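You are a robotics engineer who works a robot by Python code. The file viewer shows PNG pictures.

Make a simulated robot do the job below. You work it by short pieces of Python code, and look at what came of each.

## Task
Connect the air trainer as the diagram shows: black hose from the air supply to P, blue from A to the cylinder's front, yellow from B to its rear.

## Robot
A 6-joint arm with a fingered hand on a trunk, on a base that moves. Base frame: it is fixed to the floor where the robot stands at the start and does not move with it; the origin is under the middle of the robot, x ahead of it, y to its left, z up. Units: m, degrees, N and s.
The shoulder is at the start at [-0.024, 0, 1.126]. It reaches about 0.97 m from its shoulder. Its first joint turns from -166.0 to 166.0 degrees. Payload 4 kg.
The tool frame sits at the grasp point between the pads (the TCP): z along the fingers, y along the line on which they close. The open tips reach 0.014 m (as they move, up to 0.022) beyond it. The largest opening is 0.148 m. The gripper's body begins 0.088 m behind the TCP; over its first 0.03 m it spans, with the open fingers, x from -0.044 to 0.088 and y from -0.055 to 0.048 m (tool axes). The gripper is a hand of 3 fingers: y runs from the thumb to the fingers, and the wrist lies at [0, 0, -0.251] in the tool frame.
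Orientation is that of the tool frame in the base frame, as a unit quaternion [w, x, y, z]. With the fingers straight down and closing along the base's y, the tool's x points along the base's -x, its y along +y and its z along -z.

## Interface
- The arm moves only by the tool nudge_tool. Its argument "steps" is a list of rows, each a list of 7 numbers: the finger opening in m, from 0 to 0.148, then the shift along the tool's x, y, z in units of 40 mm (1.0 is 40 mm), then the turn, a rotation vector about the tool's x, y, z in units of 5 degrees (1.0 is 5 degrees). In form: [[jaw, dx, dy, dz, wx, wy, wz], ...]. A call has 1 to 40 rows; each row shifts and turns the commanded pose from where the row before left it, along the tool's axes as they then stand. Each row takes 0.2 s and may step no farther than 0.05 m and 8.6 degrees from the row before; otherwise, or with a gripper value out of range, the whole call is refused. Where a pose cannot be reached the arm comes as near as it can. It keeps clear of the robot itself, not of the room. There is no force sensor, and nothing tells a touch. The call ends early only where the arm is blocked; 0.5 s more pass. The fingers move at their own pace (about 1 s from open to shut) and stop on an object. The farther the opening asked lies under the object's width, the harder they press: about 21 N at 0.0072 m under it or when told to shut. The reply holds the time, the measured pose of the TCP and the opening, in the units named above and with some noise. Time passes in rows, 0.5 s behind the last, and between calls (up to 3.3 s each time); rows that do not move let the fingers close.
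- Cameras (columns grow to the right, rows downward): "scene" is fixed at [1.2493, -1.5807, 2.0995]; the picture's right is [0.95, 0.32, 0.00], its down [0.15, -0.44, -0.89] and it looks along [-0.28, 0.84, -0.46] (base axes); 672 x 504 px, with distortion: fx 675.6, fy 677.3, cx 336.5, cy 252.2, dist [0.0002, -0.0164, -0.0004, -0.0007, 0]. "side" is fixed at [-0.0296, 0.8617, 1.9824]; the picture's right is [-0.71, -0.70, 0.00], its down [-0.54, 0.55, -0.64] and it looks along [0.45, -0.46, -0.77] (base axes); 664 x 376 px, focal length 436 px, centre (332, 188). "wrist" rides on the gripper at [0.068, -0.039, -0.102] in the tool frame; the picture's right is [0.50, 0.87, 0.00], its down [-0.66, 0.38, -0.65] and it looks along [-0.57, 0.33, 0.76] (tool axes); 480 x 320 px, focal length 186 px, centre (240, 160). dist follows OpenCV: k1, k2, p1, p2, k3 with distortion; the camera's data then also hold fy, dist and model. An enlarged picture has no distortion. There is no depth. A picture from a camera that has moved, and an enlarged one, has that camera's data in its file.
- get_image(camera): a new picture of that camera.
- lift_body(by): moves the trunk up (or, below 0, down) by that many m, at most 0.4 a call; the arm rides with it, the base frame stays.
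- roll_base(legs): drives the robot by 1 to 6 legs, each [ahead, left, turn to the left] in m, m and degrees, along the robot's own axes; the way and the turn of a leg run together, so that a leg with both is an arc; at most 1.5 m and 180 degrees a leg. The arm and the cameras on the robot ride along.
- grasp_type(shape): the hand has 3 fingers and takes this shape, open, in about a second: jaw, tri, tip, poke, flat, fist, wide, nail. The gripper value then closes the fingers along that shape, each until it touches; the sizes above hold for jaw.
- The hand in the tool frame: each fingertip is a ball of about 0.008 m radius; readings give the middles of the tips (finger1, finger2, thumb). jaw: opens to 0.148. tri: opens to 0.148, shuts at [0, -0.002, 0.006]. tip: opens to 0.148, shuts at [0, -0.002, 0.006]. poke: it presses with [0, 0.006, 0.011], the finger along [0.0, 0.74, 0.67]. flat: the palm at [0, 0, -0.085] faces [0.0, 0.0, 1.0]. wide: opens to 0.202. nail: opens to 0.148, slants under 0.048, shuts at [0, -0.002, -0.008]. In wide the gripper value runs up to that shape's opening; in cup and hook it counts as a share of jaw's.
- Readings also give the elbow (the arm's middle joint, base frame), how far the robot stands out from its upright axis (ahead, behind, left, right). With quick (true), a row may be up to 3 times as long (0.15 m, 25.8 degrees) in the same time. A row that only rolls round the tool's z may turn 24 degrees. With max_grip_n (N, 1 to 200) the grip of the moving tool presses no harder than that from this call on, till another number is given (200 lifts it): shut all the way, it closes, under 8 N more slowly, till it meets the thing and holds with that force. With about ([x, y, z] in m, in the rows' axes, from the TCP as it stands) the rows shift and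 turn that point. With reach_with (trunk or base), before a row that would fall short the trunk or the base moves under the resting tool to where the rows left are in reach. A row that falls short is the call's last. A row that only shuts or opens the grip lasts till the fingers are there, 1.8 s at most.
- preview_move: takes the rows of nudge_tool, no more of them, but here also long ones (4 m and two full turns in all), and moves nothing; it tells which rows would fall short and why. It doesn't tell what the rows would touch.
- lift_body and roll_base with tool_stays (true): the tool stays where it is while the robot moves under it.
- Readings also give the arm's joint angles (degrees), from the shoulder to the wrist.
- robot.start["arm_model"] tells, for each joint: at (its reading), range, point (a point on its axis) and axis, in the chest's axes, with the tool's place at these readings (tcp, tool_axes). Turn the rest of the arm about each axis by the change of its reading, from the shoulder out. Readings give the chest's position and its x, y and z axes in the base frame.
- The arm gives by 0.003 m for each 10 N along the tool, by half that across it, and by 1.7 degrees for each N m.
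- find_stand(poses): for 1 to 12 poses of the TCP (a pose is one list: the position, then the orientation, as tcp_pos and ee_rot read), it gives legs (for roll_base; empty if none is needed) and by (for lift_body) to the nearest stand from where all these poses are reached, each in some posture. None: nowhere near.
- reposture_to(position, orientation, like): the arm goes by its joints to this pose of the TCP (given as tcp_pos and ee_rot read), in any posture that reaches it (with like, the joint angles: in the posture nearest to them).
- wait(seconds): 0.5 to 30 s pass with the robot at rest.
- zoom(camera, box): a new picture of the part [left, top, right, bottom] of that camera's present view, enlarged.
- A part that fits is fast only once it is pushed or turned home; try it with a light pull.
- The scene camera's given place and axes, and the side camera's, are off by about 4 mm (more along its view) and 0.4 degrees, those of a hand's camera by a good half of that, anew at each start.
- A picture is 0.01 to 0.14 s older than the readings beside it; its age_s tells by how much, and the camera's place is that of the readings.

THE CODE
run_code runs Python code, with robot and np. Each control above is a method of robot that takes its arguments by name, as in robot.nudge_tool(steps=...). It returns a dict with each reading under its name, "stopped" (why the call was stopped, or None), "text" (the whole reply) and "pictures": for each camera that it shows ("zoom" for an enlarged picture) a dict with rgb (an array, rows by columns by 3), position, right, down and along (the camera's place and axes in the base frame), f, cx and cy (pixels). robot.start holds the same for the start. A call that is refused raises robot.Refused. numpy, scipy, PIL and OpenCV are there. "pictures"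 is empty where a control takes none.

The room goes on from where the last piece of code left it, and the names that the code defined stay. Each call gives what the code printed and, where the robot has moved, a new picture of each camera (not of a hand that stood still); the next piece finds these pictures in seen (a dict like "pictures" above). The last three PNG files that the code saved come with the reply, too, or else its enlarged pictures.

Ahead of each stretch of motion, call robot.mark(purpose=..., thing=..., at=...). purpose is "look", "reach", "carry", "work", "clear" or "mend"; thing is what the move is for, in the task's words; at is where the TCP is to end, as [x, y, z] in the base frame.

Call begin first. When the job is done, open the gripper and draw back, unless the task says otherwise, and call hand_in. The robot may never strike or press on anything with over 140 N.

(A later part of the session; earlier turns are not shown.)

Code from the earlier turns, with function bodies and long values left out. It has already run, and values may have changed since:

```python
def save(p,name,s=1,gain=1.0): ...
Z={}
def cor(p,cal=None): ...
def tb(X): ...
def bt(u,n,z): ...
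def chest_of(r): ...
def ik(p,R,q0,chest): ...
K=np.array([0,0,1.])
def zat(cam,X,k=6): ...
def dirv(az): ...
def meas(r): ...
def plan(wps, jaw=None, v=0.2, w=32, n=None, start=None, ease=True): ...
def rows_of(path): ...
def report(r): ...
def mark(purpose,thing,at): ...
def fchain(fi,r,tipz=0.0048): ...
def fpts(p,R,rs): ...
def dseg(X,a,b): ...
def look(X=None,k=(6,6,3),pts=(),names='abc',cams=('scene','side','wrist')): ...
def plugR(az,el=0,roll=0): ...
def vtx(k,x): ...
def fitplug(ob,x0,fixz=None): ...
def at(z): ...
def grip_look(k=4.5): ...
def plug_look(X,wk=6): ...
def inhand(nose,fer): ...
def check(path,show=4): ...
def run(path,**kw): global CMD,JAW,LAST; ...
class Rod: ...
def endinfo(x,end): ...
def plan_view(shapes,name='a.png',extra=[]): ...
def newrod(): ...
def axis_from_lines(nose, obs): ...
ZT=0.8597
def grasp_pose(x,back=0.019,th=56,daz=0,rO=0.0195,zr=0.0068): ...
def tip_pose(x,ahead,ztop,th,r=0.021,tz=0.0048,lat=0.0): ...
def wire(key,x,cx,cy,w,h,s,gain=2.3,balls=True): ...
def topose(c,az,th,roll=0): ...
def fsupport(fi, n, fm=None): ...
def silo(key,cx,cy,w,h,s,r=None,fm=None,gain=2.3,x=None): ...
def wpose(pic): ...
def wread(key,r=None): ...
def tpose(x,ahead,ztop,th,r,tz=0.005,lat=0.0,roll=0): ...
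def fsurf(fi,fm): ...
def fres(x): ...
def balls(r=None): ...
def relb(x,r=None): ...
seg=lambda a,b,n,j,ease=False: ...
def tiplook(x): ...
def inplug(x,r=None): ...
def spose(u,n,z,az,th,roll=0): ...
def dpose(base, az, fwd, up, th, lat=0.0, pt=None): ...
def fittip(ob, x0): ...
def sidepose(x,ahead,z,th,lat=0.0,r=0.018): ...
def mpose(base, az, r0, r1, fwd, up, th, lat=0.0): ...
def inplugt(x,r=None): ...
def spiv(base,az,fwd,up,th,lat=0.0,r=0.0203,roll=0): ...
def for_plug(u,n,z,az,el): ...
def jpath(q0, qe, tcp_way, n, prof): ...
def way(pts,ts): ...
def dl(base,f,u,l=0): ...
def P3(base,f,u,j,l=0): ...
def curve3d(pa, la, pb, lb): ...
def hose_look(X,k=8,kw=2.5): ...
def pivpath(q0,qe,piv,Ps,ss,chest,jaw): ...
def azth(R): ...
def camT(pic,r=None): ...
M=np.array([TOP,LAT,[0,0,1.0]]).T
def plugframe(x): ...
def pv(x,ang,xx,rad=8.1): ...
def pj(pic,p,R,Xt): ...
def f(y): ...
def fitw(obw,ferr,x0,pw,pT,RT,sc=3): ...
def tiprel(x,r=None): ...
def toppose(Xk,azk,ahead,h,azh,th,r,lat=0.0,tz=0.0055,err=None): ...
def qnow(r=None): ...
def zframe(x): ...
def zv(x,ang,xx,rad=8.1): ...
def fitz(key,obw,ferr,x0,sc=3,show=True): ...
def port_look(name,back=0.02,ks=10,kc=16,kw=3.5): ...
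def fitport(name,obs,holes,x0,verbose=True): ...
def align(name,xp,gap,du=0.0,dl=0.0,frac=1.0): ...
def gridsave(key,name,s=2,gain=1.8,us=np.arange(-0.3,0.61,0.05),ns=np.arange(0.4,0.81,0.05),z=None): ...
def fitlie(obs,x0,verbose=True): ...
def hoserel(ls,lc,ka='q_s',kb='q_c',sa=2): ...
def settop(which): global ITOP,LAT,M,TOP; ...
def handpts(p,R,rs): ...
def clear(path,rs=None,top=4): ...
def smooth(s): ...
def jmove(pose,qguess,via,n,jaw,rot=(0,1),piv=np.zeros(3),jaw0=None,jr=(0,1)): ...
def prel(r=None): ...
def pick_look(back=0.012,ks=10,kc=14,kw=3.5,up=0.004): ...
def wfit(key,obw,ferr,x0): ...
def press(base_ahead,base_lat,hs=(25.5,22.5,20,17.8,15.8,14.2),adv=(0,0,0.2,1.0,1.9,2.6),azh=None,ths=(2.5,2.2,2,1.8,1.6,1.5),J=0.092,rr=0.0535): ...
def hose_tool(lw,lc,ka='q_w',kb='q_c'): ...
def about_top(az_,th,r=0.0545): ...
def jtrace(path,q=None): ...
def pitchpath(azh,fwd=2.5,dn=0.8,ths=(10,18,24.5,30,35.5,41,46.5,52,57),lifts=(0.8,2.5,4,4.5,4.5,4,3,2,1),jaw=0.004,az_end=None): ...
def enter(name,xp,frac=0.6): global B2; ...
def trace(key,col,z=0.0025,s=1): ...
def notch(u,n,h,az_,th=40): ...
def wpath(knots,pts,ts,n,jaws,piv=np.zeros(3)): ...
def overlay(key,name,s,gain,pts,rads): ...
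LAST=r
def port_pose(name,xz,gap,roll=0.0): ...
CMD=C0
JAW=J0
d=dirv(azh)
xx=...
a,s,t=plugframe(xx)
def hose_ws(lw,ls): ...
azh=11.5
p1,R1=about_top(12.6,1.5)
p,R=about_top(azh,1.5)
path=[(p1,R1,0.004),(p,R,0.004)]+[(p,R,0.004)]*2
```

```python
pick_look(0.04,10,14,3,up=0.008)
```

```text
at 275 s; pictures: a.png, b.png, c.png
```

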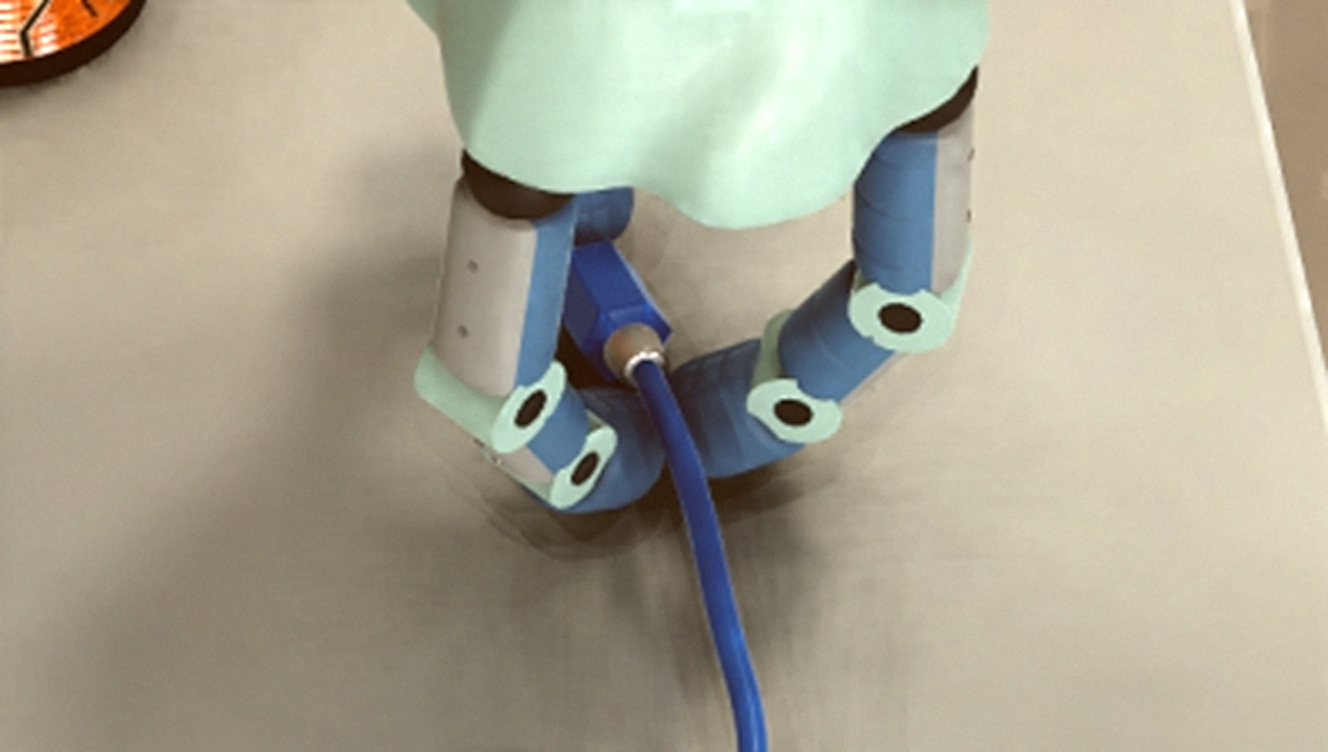

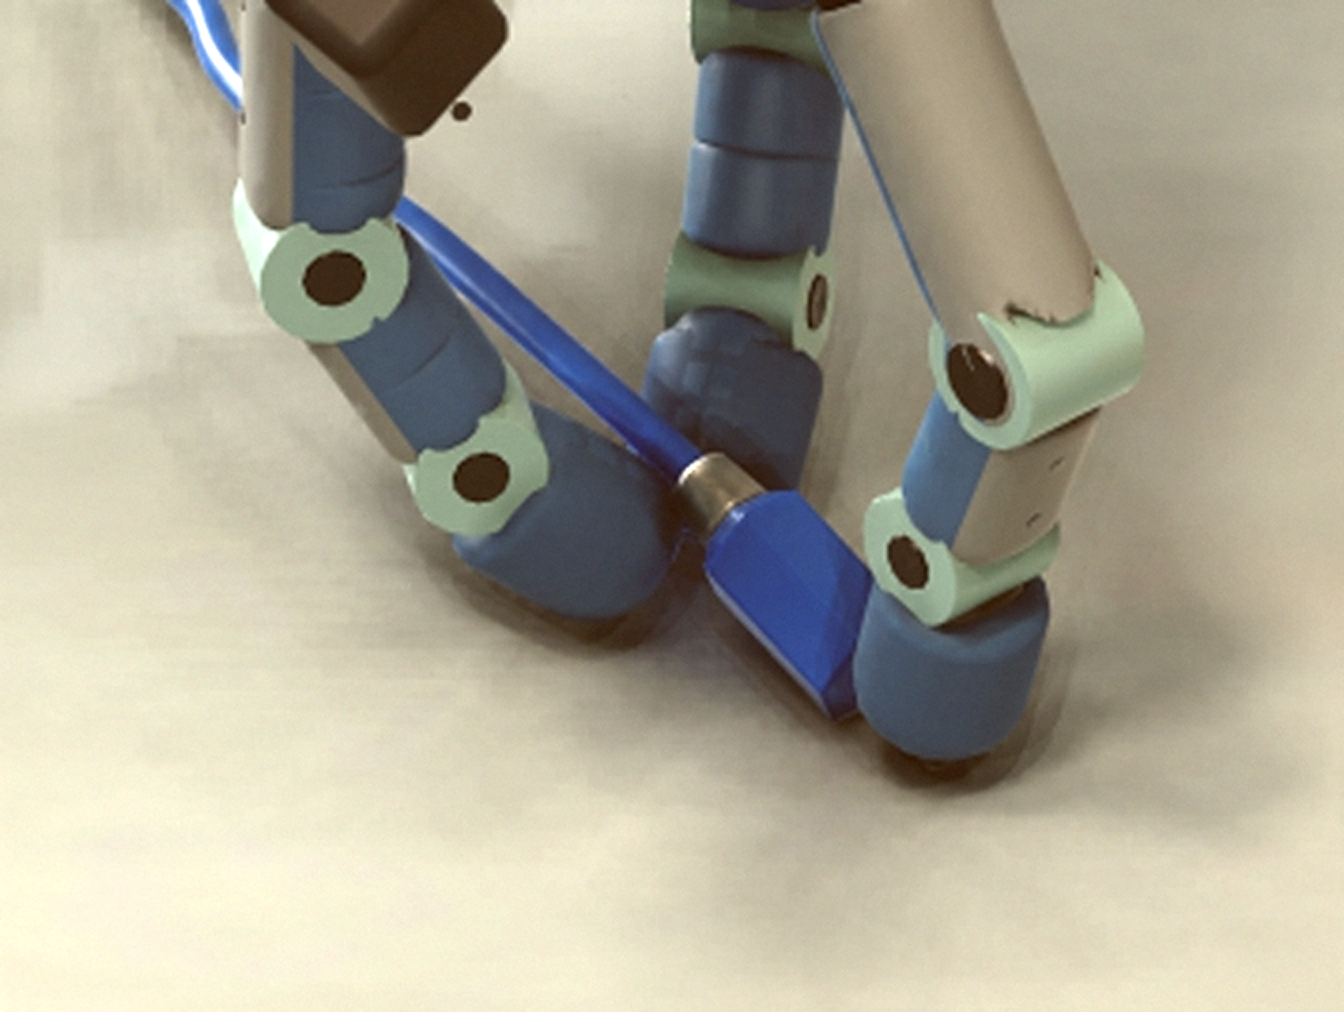

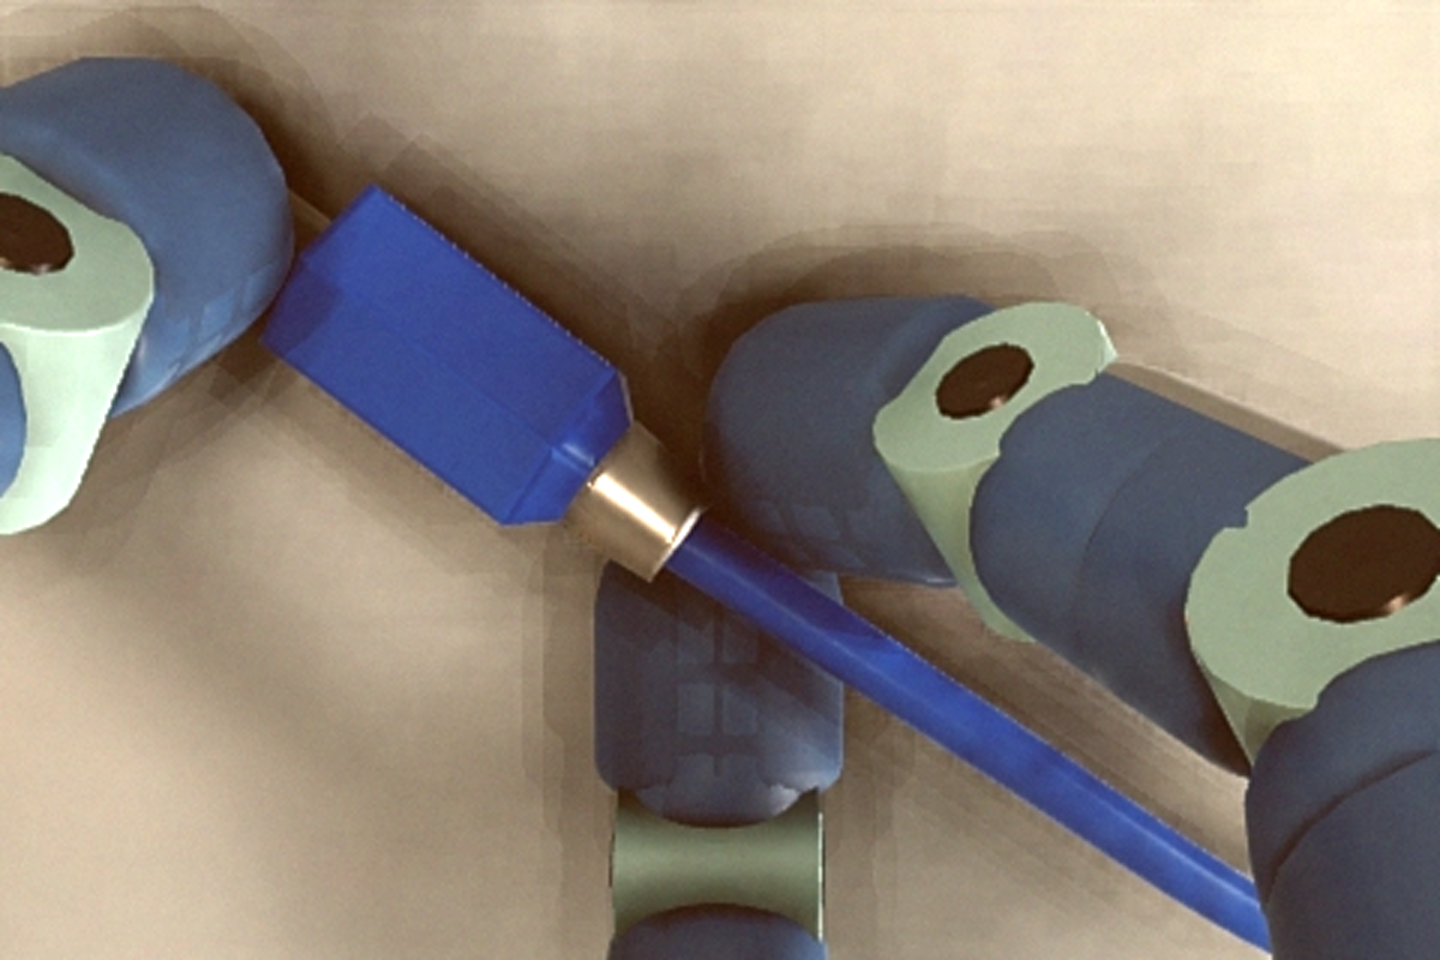

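```python
Xn,an,xx=wfit('q_w',[(-90,0,374,183),(-30,0,300,256),(30,0,262,343),(-90,-22,615,368),(-30,-22,552,445),(30,-22,503,524)],[(-33,677,544)],[36,0,12,19,0,0])
a,s,t=plugframe(xx); print('ferrule end',np.round(xx[:3]-33*a,1))
path=pitchpath(azh,fwd=0,dn=-0.8,ths=(5,10,14.5,19,24.5,30,35.5,41,46.5,52,57),lifts=(0.3,0.8,1.6,2.6,4,4.5,4.5,4,3,2,1.2))
clear(path); print(np.round(jtrace(path)))
print(robot.preview_move(steps=rows_of(path))['text'][:40])
```

```text
[33.3 -1.  12.1 22.3  0.6 -0.9] 2.22
hex front [0.4017 0.5006 0.8665] h 6.8 az 10.9 el -20.4 rel old [-6.8  1.8]
  tip rel plug [-51.4 -36.3 -14.3]
  tip rel plug [-51.4  32.4 -15.1]
  tip rel plug [ 6.7 -0.2  8.5]
ferrule end [ 2.8 -1.3 -0.4]
clear mm: [('table', 2, 10, 'fing'), ('orange', 81, 0, 'fing'), ('disc', 98, 10, 'body'), ('bluA3', 202, 10, 'body')]
end q [-11.5  38.4   0.  132.4 -89.6  58.5  -2. ] max step [ 3.4  3.4  0.   2.  17.   6.1 19. ]
[[  20.   24.    0.  125.    2.   23. -124.]
 [  18.   23.    0.  126.   -6.   21. -114.]
 [  15.   23.    0.  128.  -22.   19.  -96.]
 [  12.   22.    0.  130.  -39.   19.  -77.]
 [   9.   22.    0.  131.  -55.   20.  -59.]
 [   6.   23.    0.  132.  -69.   24.  -42.]
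 [   3.   24.    0.  133.  -78.   29.  -30.]
 [  -1.   26.    0.  134.  -84.   35.  -21.]
 [  -4.   29.    0.  134.  -87.   41.  -15.]
 [  -7.   32.    0.  134.  -89.   47.   -9.]
 [  -9.   35.    0.  133.  -90.   53.   -5.]
 [ -11.   38.    0.  132.  -90.   58.   -2.]]
every row is in reach
fingertips at the
at 275 s; pictures: scene, wrist, side
```

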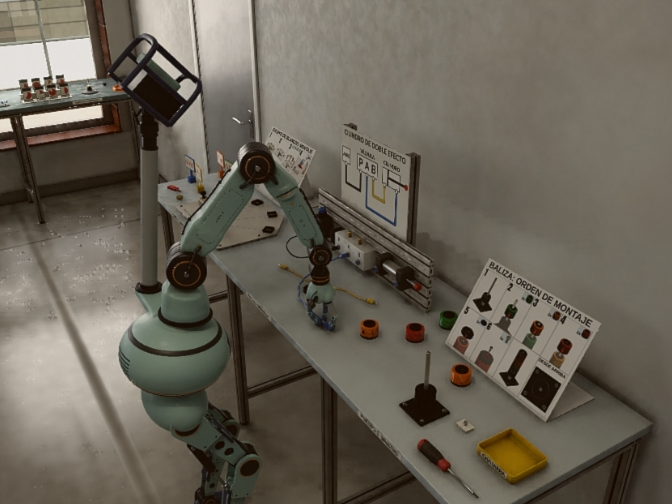

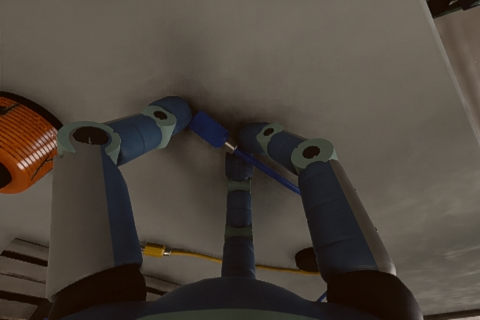

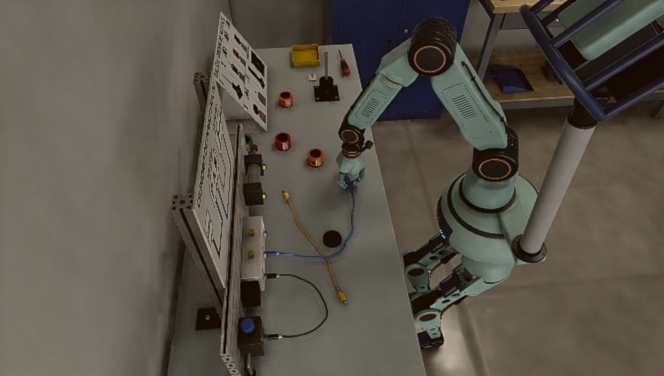

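```python
path=pitchpath(azh,fwd=0,dn=-0.8,ths=(7,12.7,18.2,24,30,35.5,41,46.5,52,57),lifts=(0.6,1.4,2.6,4,4.5,4.5,4,3,2.2,1.6))
jtrace(path)
mark('reach','blue hose',path[-1][0])
r=run(path,quick=True,max_grip_n=1.5)
```

```text
end q [-11.5  38.4   0.  132.4 -89.6  58.5  -2.1] max step [ 3.7  3.4  0.   2.2 20.6  6.1 22.9]
t 277.5 stopped None tcp [361.4828 491.3005 879.5   ] err mm [-0.4553 -0.2751  0.655 ] err deg [ 0.28 -0.17 -0.02]
 grip 0.0202 tips(top,lat,z) [[-5.2, 7.7, 5.2], [-6.2, -9.6, 5.9], [27.0, 0.3, 6.2]] q [-11.6, 38.2, 0.0, 132.5, -89.4, 58.7, -2.0]
at 278 s; pictures: scene, wrist, side
```

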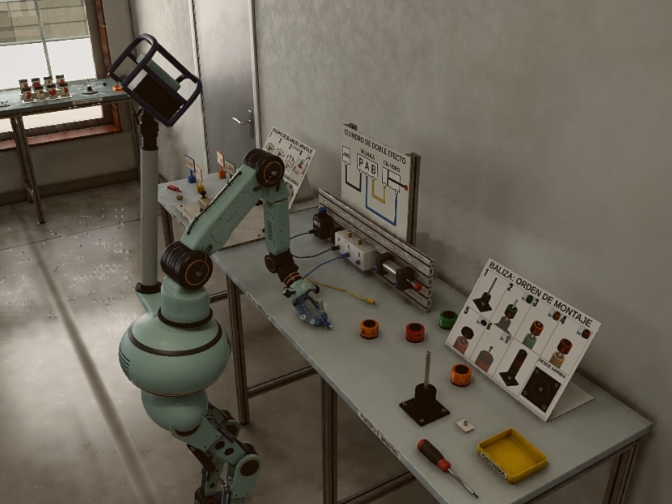

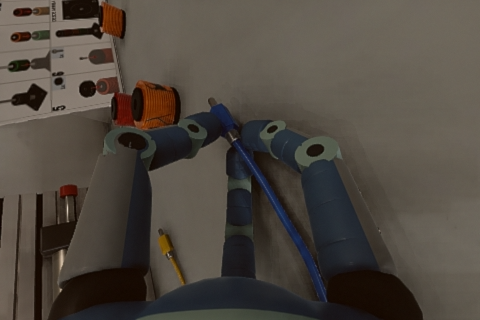

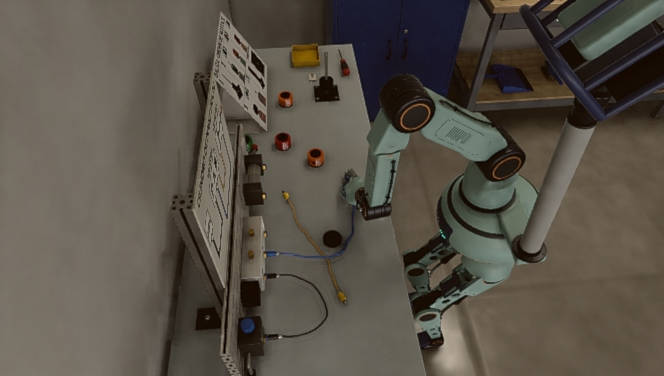

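```python
pm,Rm=meas(LAST)
Z['q_w']=zat('wrist',pm+Rm@np.array([0,0,0.012]),3.5); save(Z['q_w'],'c.png',3,2.6)
Z['q_c']=zat('scene',pm,14); save(Z['q_c'],'b.png',2,2.2)
```

```text
at 278 s; pictures: c.png, b.png
```

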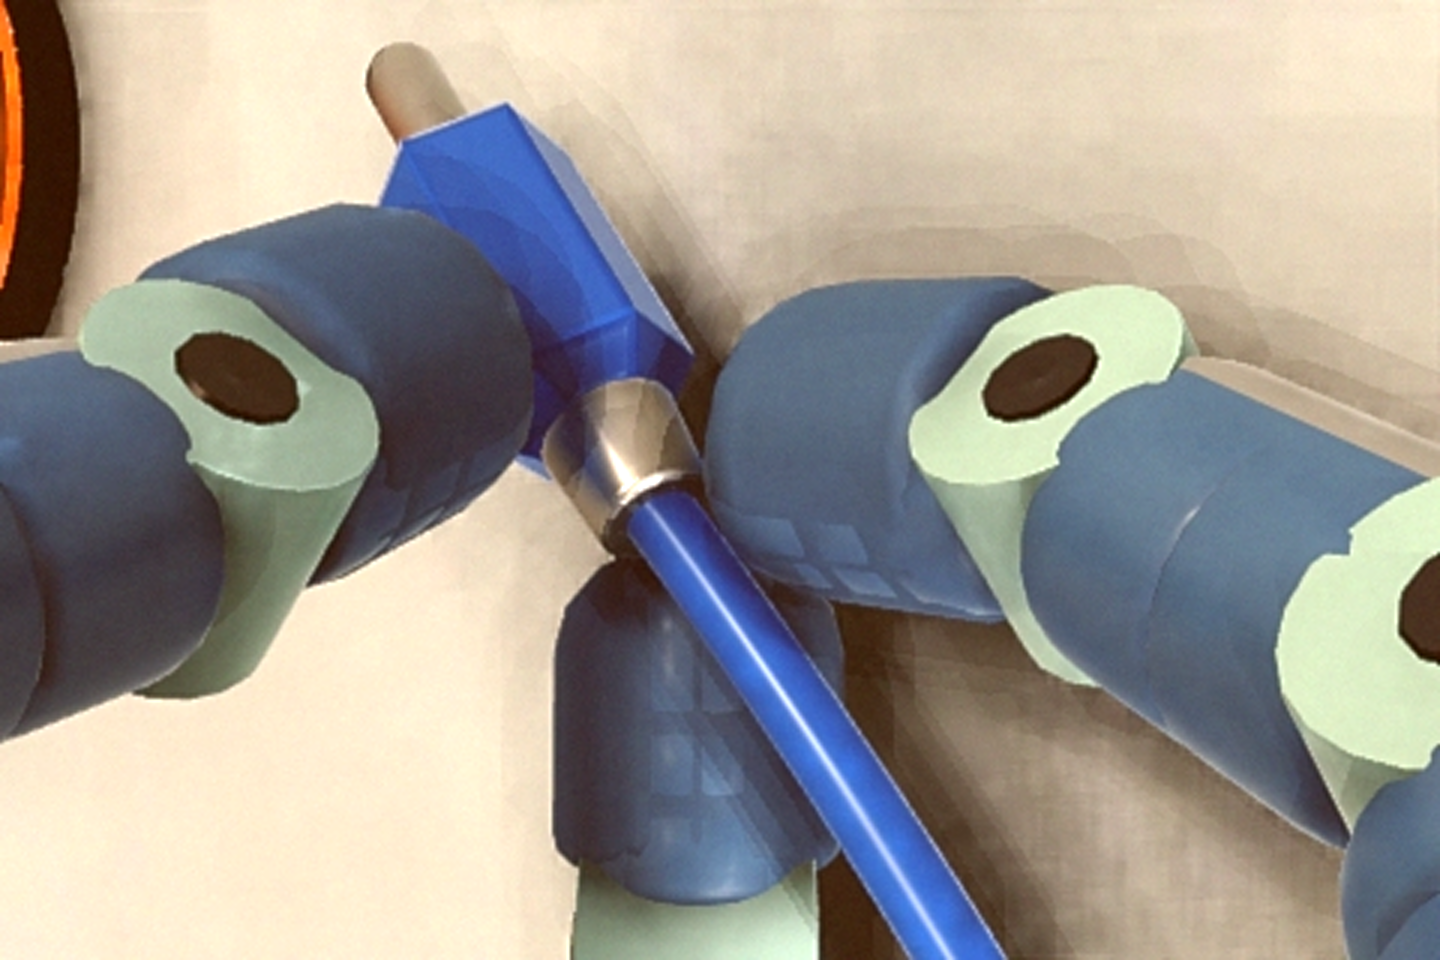

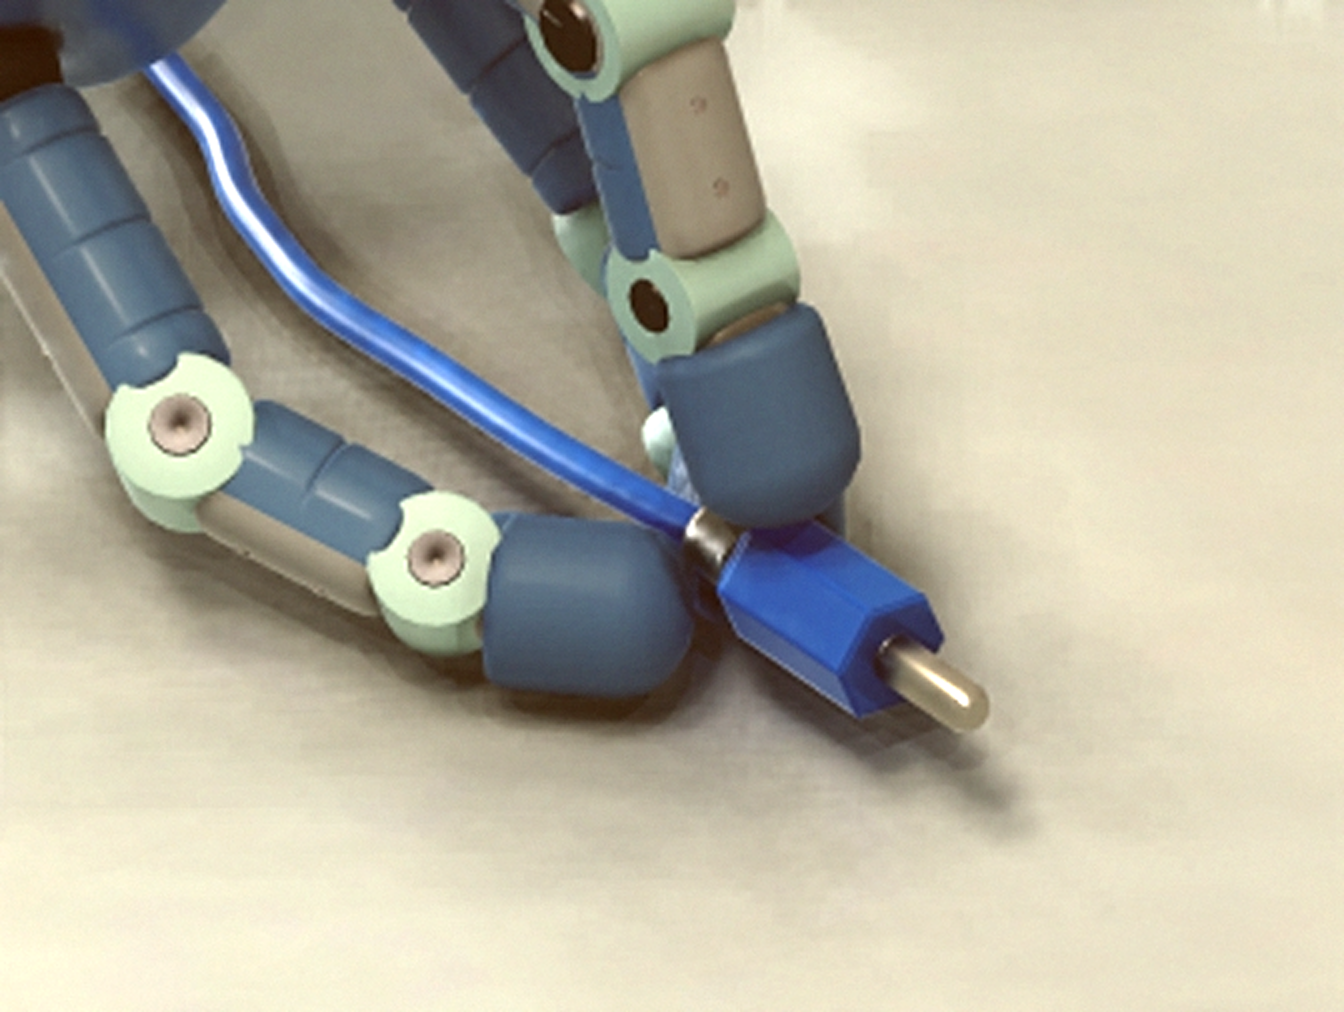

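```python
xz=fitz('q_w',[(-30,0,402,143),(-90,0,509,104),(-150,0,568,160),(-90,-22,636,308),(-150,-22,693,354)],[(14,400,78),(-33,655,516)],[18,0,36,25,0,0])
a,s,t=zframe(xz); print('ferrule end',np.round(xz[:3]-33*a,1))
tx=robot.preview_move(steps=[[0.004,0,0,0,0,0,0]])['text']; T=np.array(eval(tx.split(': ')[-1])); print(np.round((T-pm)@Rm@M*1e3,1))
overlay('q_w','c.png',3,2.6,list(T),[0.0083]*3)
```

```text
plug in tool [20.2  0.8 34.2 30.9  1.   6.1] rms 1.54
  tip: along -37.8 radial 10.2
  tip: along -38.0 radial 12.8
  tip: along -20.5 radial 20.2
ferrule end [3.3 0.3 5.9]
[[-4.3  7.3  7.1]
 [-5.7 -9.3  6.9]
 [20.2 -0.8  6.5]]
at 278 s; pictures: scene, wrist, side, c.png
```

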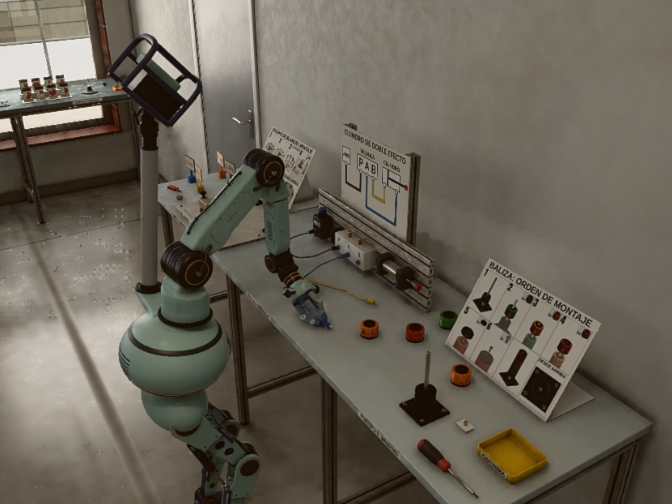

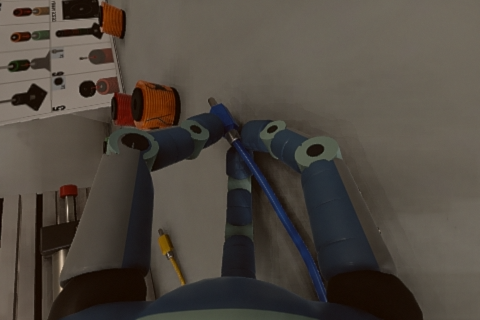

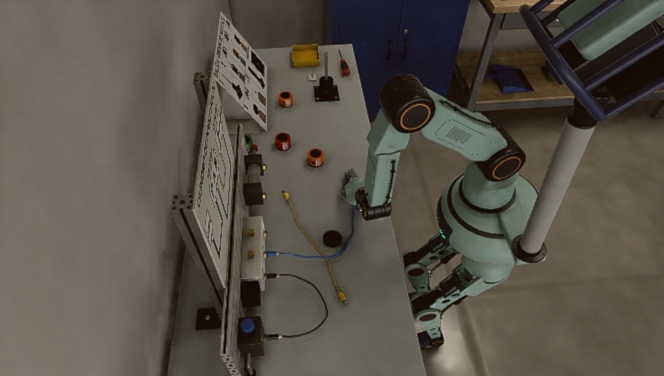

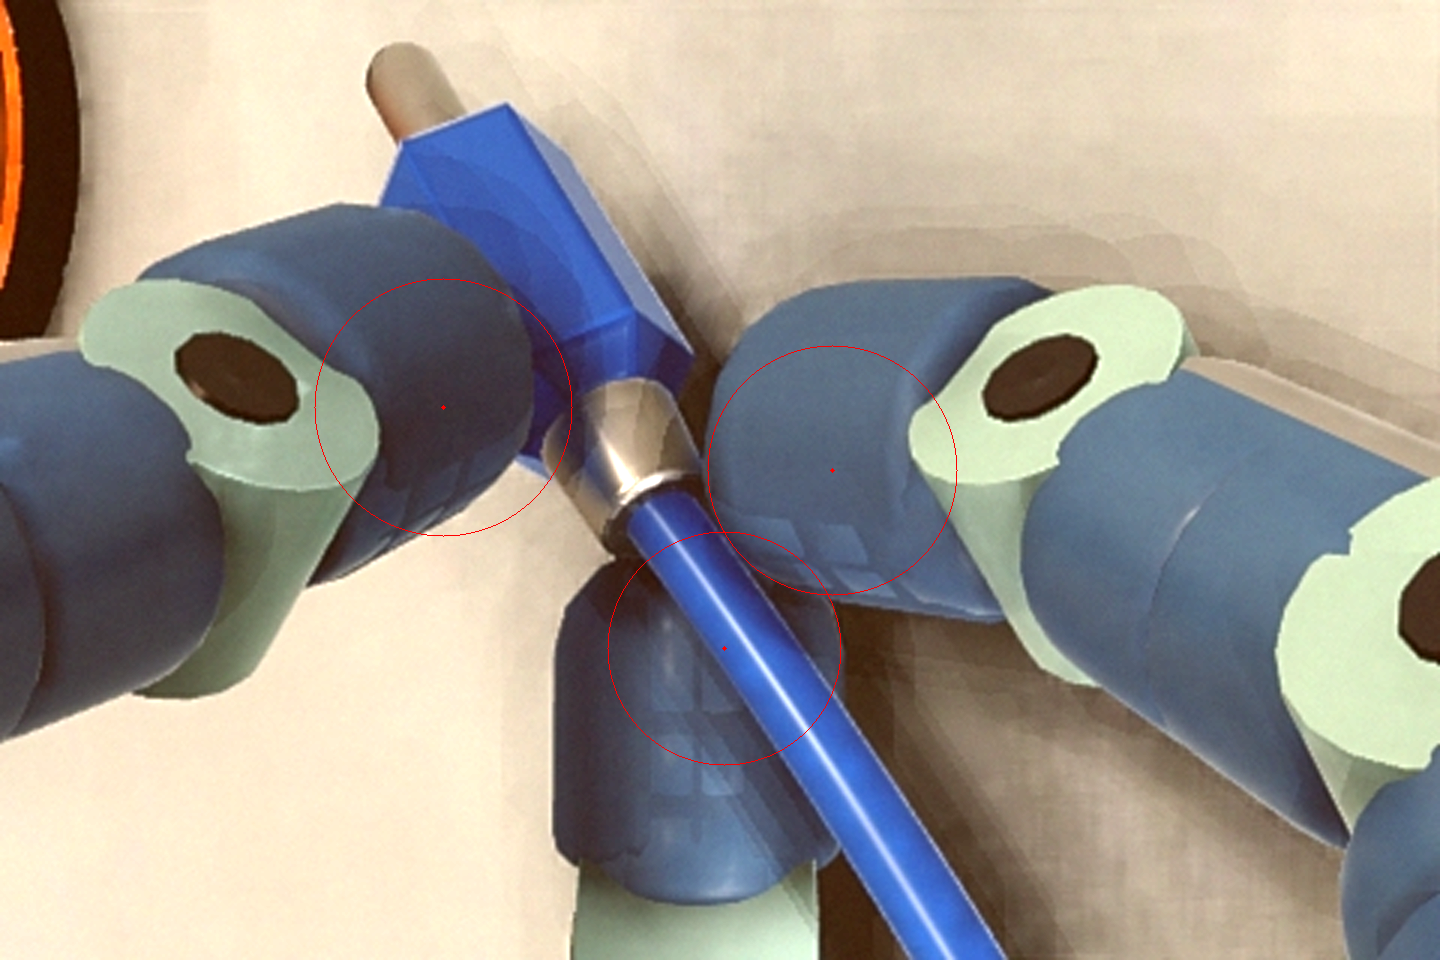

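```python
r=run([(CMD[0],CMD[1],0.004)]*3,max_grip_n=1.5); pm,Rm=meas(r)
Z['q_w']=zat('wrist',pm+Rm@np.array([0,0,0.012]),3.5); save(Z['q_w'],'c.png',3,2.6)
Z['q_c']=zat('scene',pm,14); save(Z['q_c'],'b.png',2,2.2)
```

```text
t 279.1 stopped None tcp [361.5468 491.2237 879.4   ] err mm [-0.3913 -0.352   0.555 ] err deg [ 0.28 -0.17 -0.02]
 grip 0.006 tips(top,lat,z) [[-3.6, 7.7, 6.5], [-5.6, -7.6, 6.6], [13.3, 0.9, 5.9]] q [-11.6, 38.2, 0.0, 132.5, -89.4, 58.7, -2.0]
at 279 s; pictures: scene, wrist, side, c.png, b.png
```

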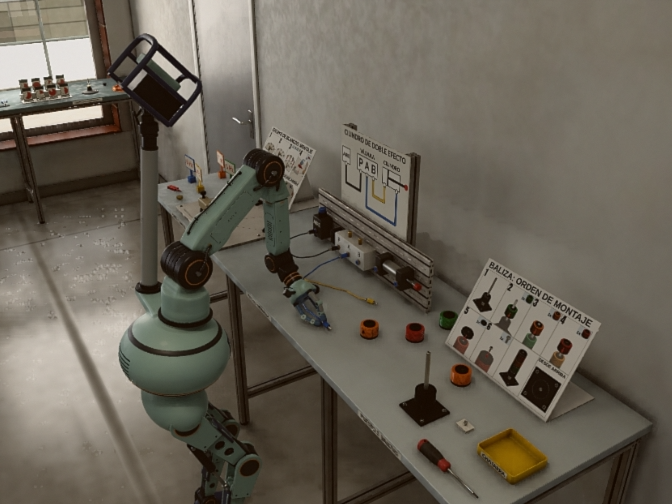

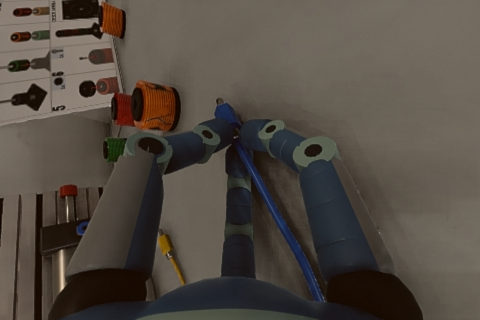

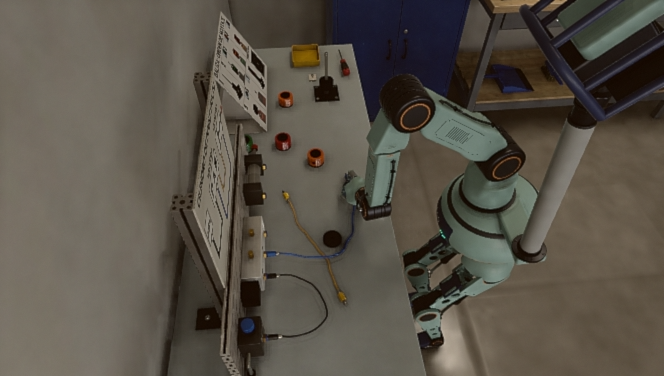

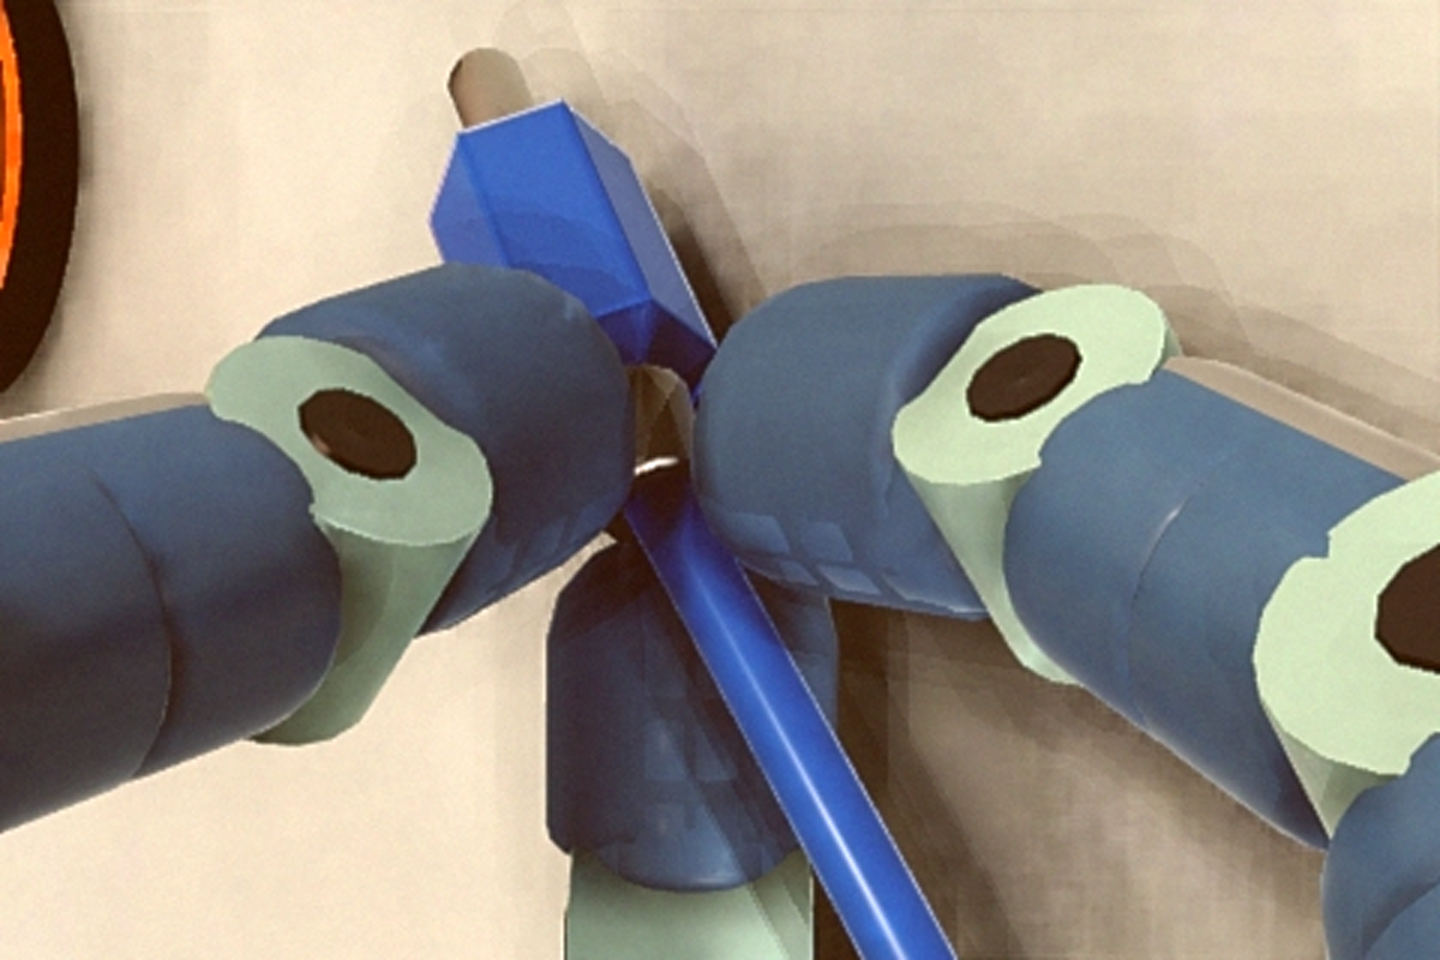

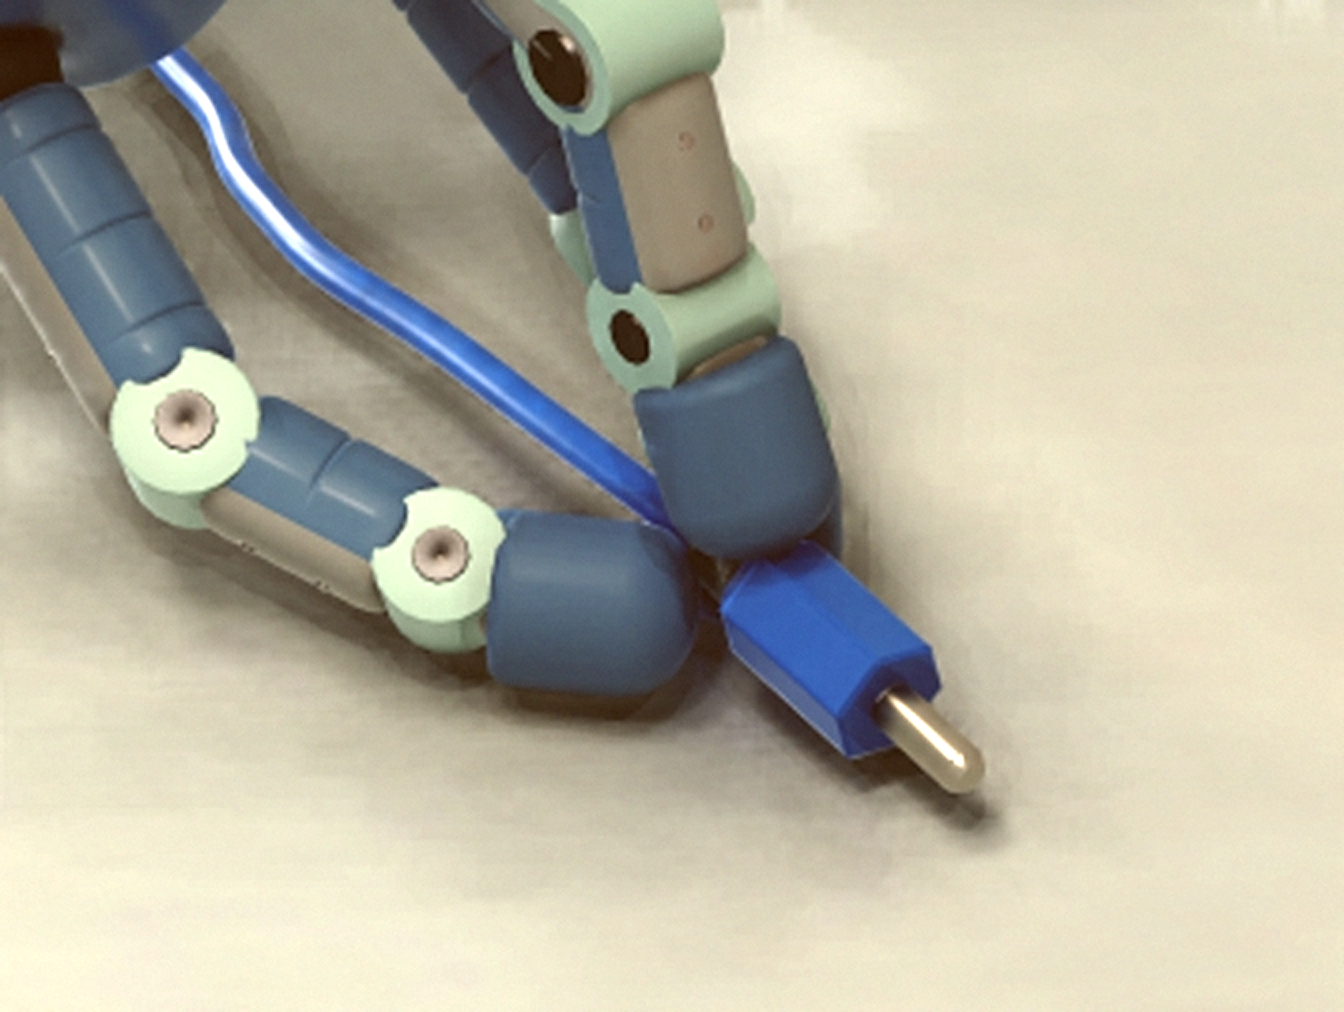

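```python
xz=fitz('q_w',[(30,0,431,222),(-30,0,460,134),(-90,0,564,101),(-150,0,630,160),(-90,-22,650,298)],[(14,484,80)],[14,0,38,20,0,0])
ch=chest_of(LAST)
xe=np.array([9.5,0.5,40.5,15,0,0.])
tg=port_pose('FRONT',xe,19,14); print(tb(tg[0]),azth(tg[1]))
qe=ik(*tg,np.array([28,39,0,126,-36,-69,-156.]),ch)[0]; print(np.round(qe,1))
J0=JAW; JAW=0.0
path=wpath([(-87,50,-6),(-72,14,-48),(-54,-30,-108),(-39,-62,-148),qe[4:]],
           [bt(0.348,0.487,ZT+0.085),bt(0.325,0.490,ZT+0.190),bt(0.358,0.570,ZT+0.208),bt(0.393,0.660,ZT+0.130),tg[0]],[0.17,0.40,0.62,0.85,1.0],28,[0]*5)
JAW=J0
clear(path,top=6)
A0=bt(0.086,0.728,ZT+0.06)
for p,R,j in path: print(np.round(tb(p)-[0,0,ZT],3),[float(v) for v in azth(R)],round(np.linalg.norm(p-A0),3))
print(robot.preview_move(steps=rows_of(path))['text'][:100])
```

```text
plug in tool [15.7  1.4 39.1 22.6  2.8  8.8] rms 0.78
  tip: along -37.2 radial 9.5
  tip: along -38.5 radial 10.2
  tip: along -31.5 radial 10.6
[0.3966 0.6854 0.9508] (np.float64(90.0), np.float64(75.0), np.float64(-14.0))
[  28.4   40.6    0.   125.7  -34.2  -71.6 -158.4]
end q [  28.4   40.6    0.   125.7  -34.2  -71.6 -158.4] max step [ 4.5  6.3  0.   2.1  3.1  7.6 10.7] row mm/deg [8.0, 13.0, 16.0, 17.0, 16.0, 18.0, 20.0, 21.0, 19.0, 15.0, 10.0, 6.0, 11.0, 15.0, 18.0, 18.0, 17.0, 15.0, 18.0, 21.0, 23.0, 22.0, 20.0, 15.0, 14.0, 14.0, 11.0, 5.0] [1.0, 2.0, 3.0, 3.0, 3.0, 4.0, 5.0, 5.0, 6.0, 6.0, 5.0, 5.0, 6.0, 6.0, 7.0, 7.0, 6.0, 5.0, 5.0, 4.0, 4.0, 4.0, 3.0, 3.0, 3.0, 2.0, 2.0, 1.0]
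clear mm: [('table', 12, 0, 'fing'), ('orange', 32, 27, 'fing'), ('cFRONT', 59, 27, 'fing'), ('cyl', 69, 27, 'fing'), ('rod', 83, 27, 'fing'), ('disc', 103, 0, 'body')]
[0.36  0.491 0.027] [11.6, 56.4, -0.7] 0.364
[0.357 0.489 0.04 ] [11.5, 55.0, -2.1] 0.362
[0.354 0.488 0.056] [11.2, 53.0, -3.9] 0.36
[0.351 0.487 0.073] [10.9, 50.6, -6.2] 0.358
[0.347 0.487 0.089] [10.5, 48.0, -8.5] 0.357
[0.343 0.487 0.106] [10.7, 44.6, -10.6] 0.355
[0.339 0.487 0.126] [11.6, 40.5, -12.6] 0.355
[0.334 0.488 0.146] [13.6, 36.5, -14.9] 0.356
[0.33  0.488 0.164] [16.6, 33.1, -17.4] 0.357
[0.327 0.489 0.179] [20.3, 30.7, -19.8] 0.359
[0.325 0.49  0.189] [24.3, 29.3, -21.9] 0.361
[0.326 0.493 0.194] [28.6, 28.7, -23.6] 0.362
[0.33  0.502 0.198] [34.2, 29.4, -25.3] 0.36
[0.336 0.516 0.202] [41.0, 31.6, -26.8] 0.357
[0.342 0.532 0.205] [48.5, 35.2, -28.0] 0.354
[0.349 0.549 0.207] [56.1, 39.8, -28.5] 0.351
[0.356 0.565 0.208] [62.9, 44.7, -28.4] 0.348
[0.362 0.579 0.206] [68.4, 49.2, -28.0] 0.346
[0.368 0.594 0.199] [73.2, 53.3, -27.1] 0.342
[0.375 0.61  0.186] [77.4, 57.1, -25.8] 0.337
[0.381 0.626 0.171] [80.9, 60.6, -24.2] 0.332
[0.387 0.64  0.155] [83.6, 63.9, -22.3] 0.328
[0.391 0.652 0.14 ] [85.7, 66.7, -20.5] 0.324
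[0.393 0.662 0.128] [87.2, 69.0, -18.8] 0.322
[0.395 0.67  0.116] [88.3, 71.1, -17.3] 0.319
[0.396 0.677 0.105] [89.2, 73.0, -15.7] 0.317
[0.396 0.683 0.096] [89.8, 74.4, -14.5] 0.316
[0.397 0.685 0.091] [90.0, 75.0, -14.0] 0.315
every row is in reach
fingertips at the last pose, as now bent (base frame): [[0.752, 0.273, 0.944],
at 279 s; pictures: scene, wrist, side
```

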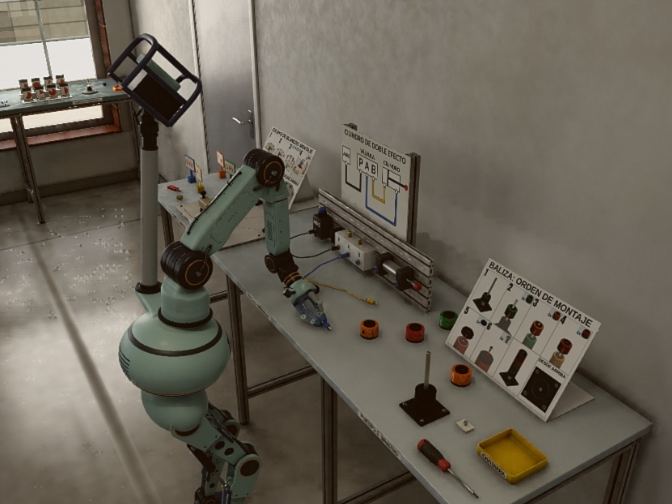

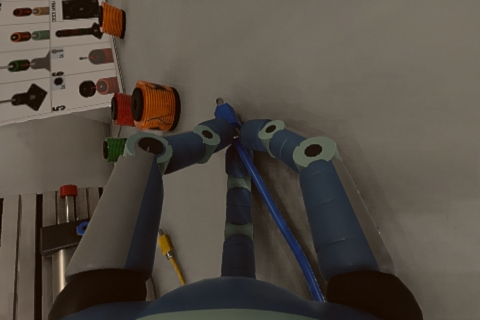

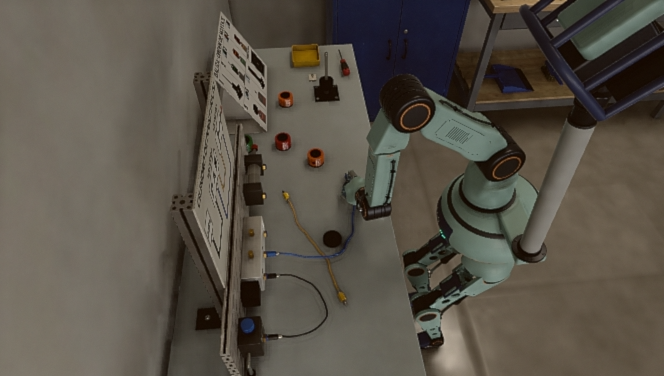

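```python
CAR=path
mark('carry','blue hose',CAR[11][0])
r=run([(CMD[0],CMD[1],0.0)]+CAR[:12],quick=True,max_grip_n=5)
Z['o_s']=zat('side',bt(0.18,0.58,ZT+0.05),3); Z['o_c']=zat('scene',bt(0.2,0.56,ZT+0.08),4.2)
save(Z['o_c'],'b.png',2,1.8); save(Z['o_s'],'a.png',2,1.8)
```

```text
t 282.4 stopped None tcp [ 323.853  492.881 1054.1  ] err mm [-2.1844 -0.1482  0.5817] err deg [ 0.05 -0.09  0.16]
 grip 0.0054 tips(top,lat,z) [[-3.6, 7.7, 6.5], [-3.5, -7.3, 6.3], [11.7, -0.1, 4.8]] q [9.2, -12.8, 0.0, 146.9, -70.1, 8.7, -54.7]
at 282 s; pictures: scene, wrist, side, b.png, a.png
```

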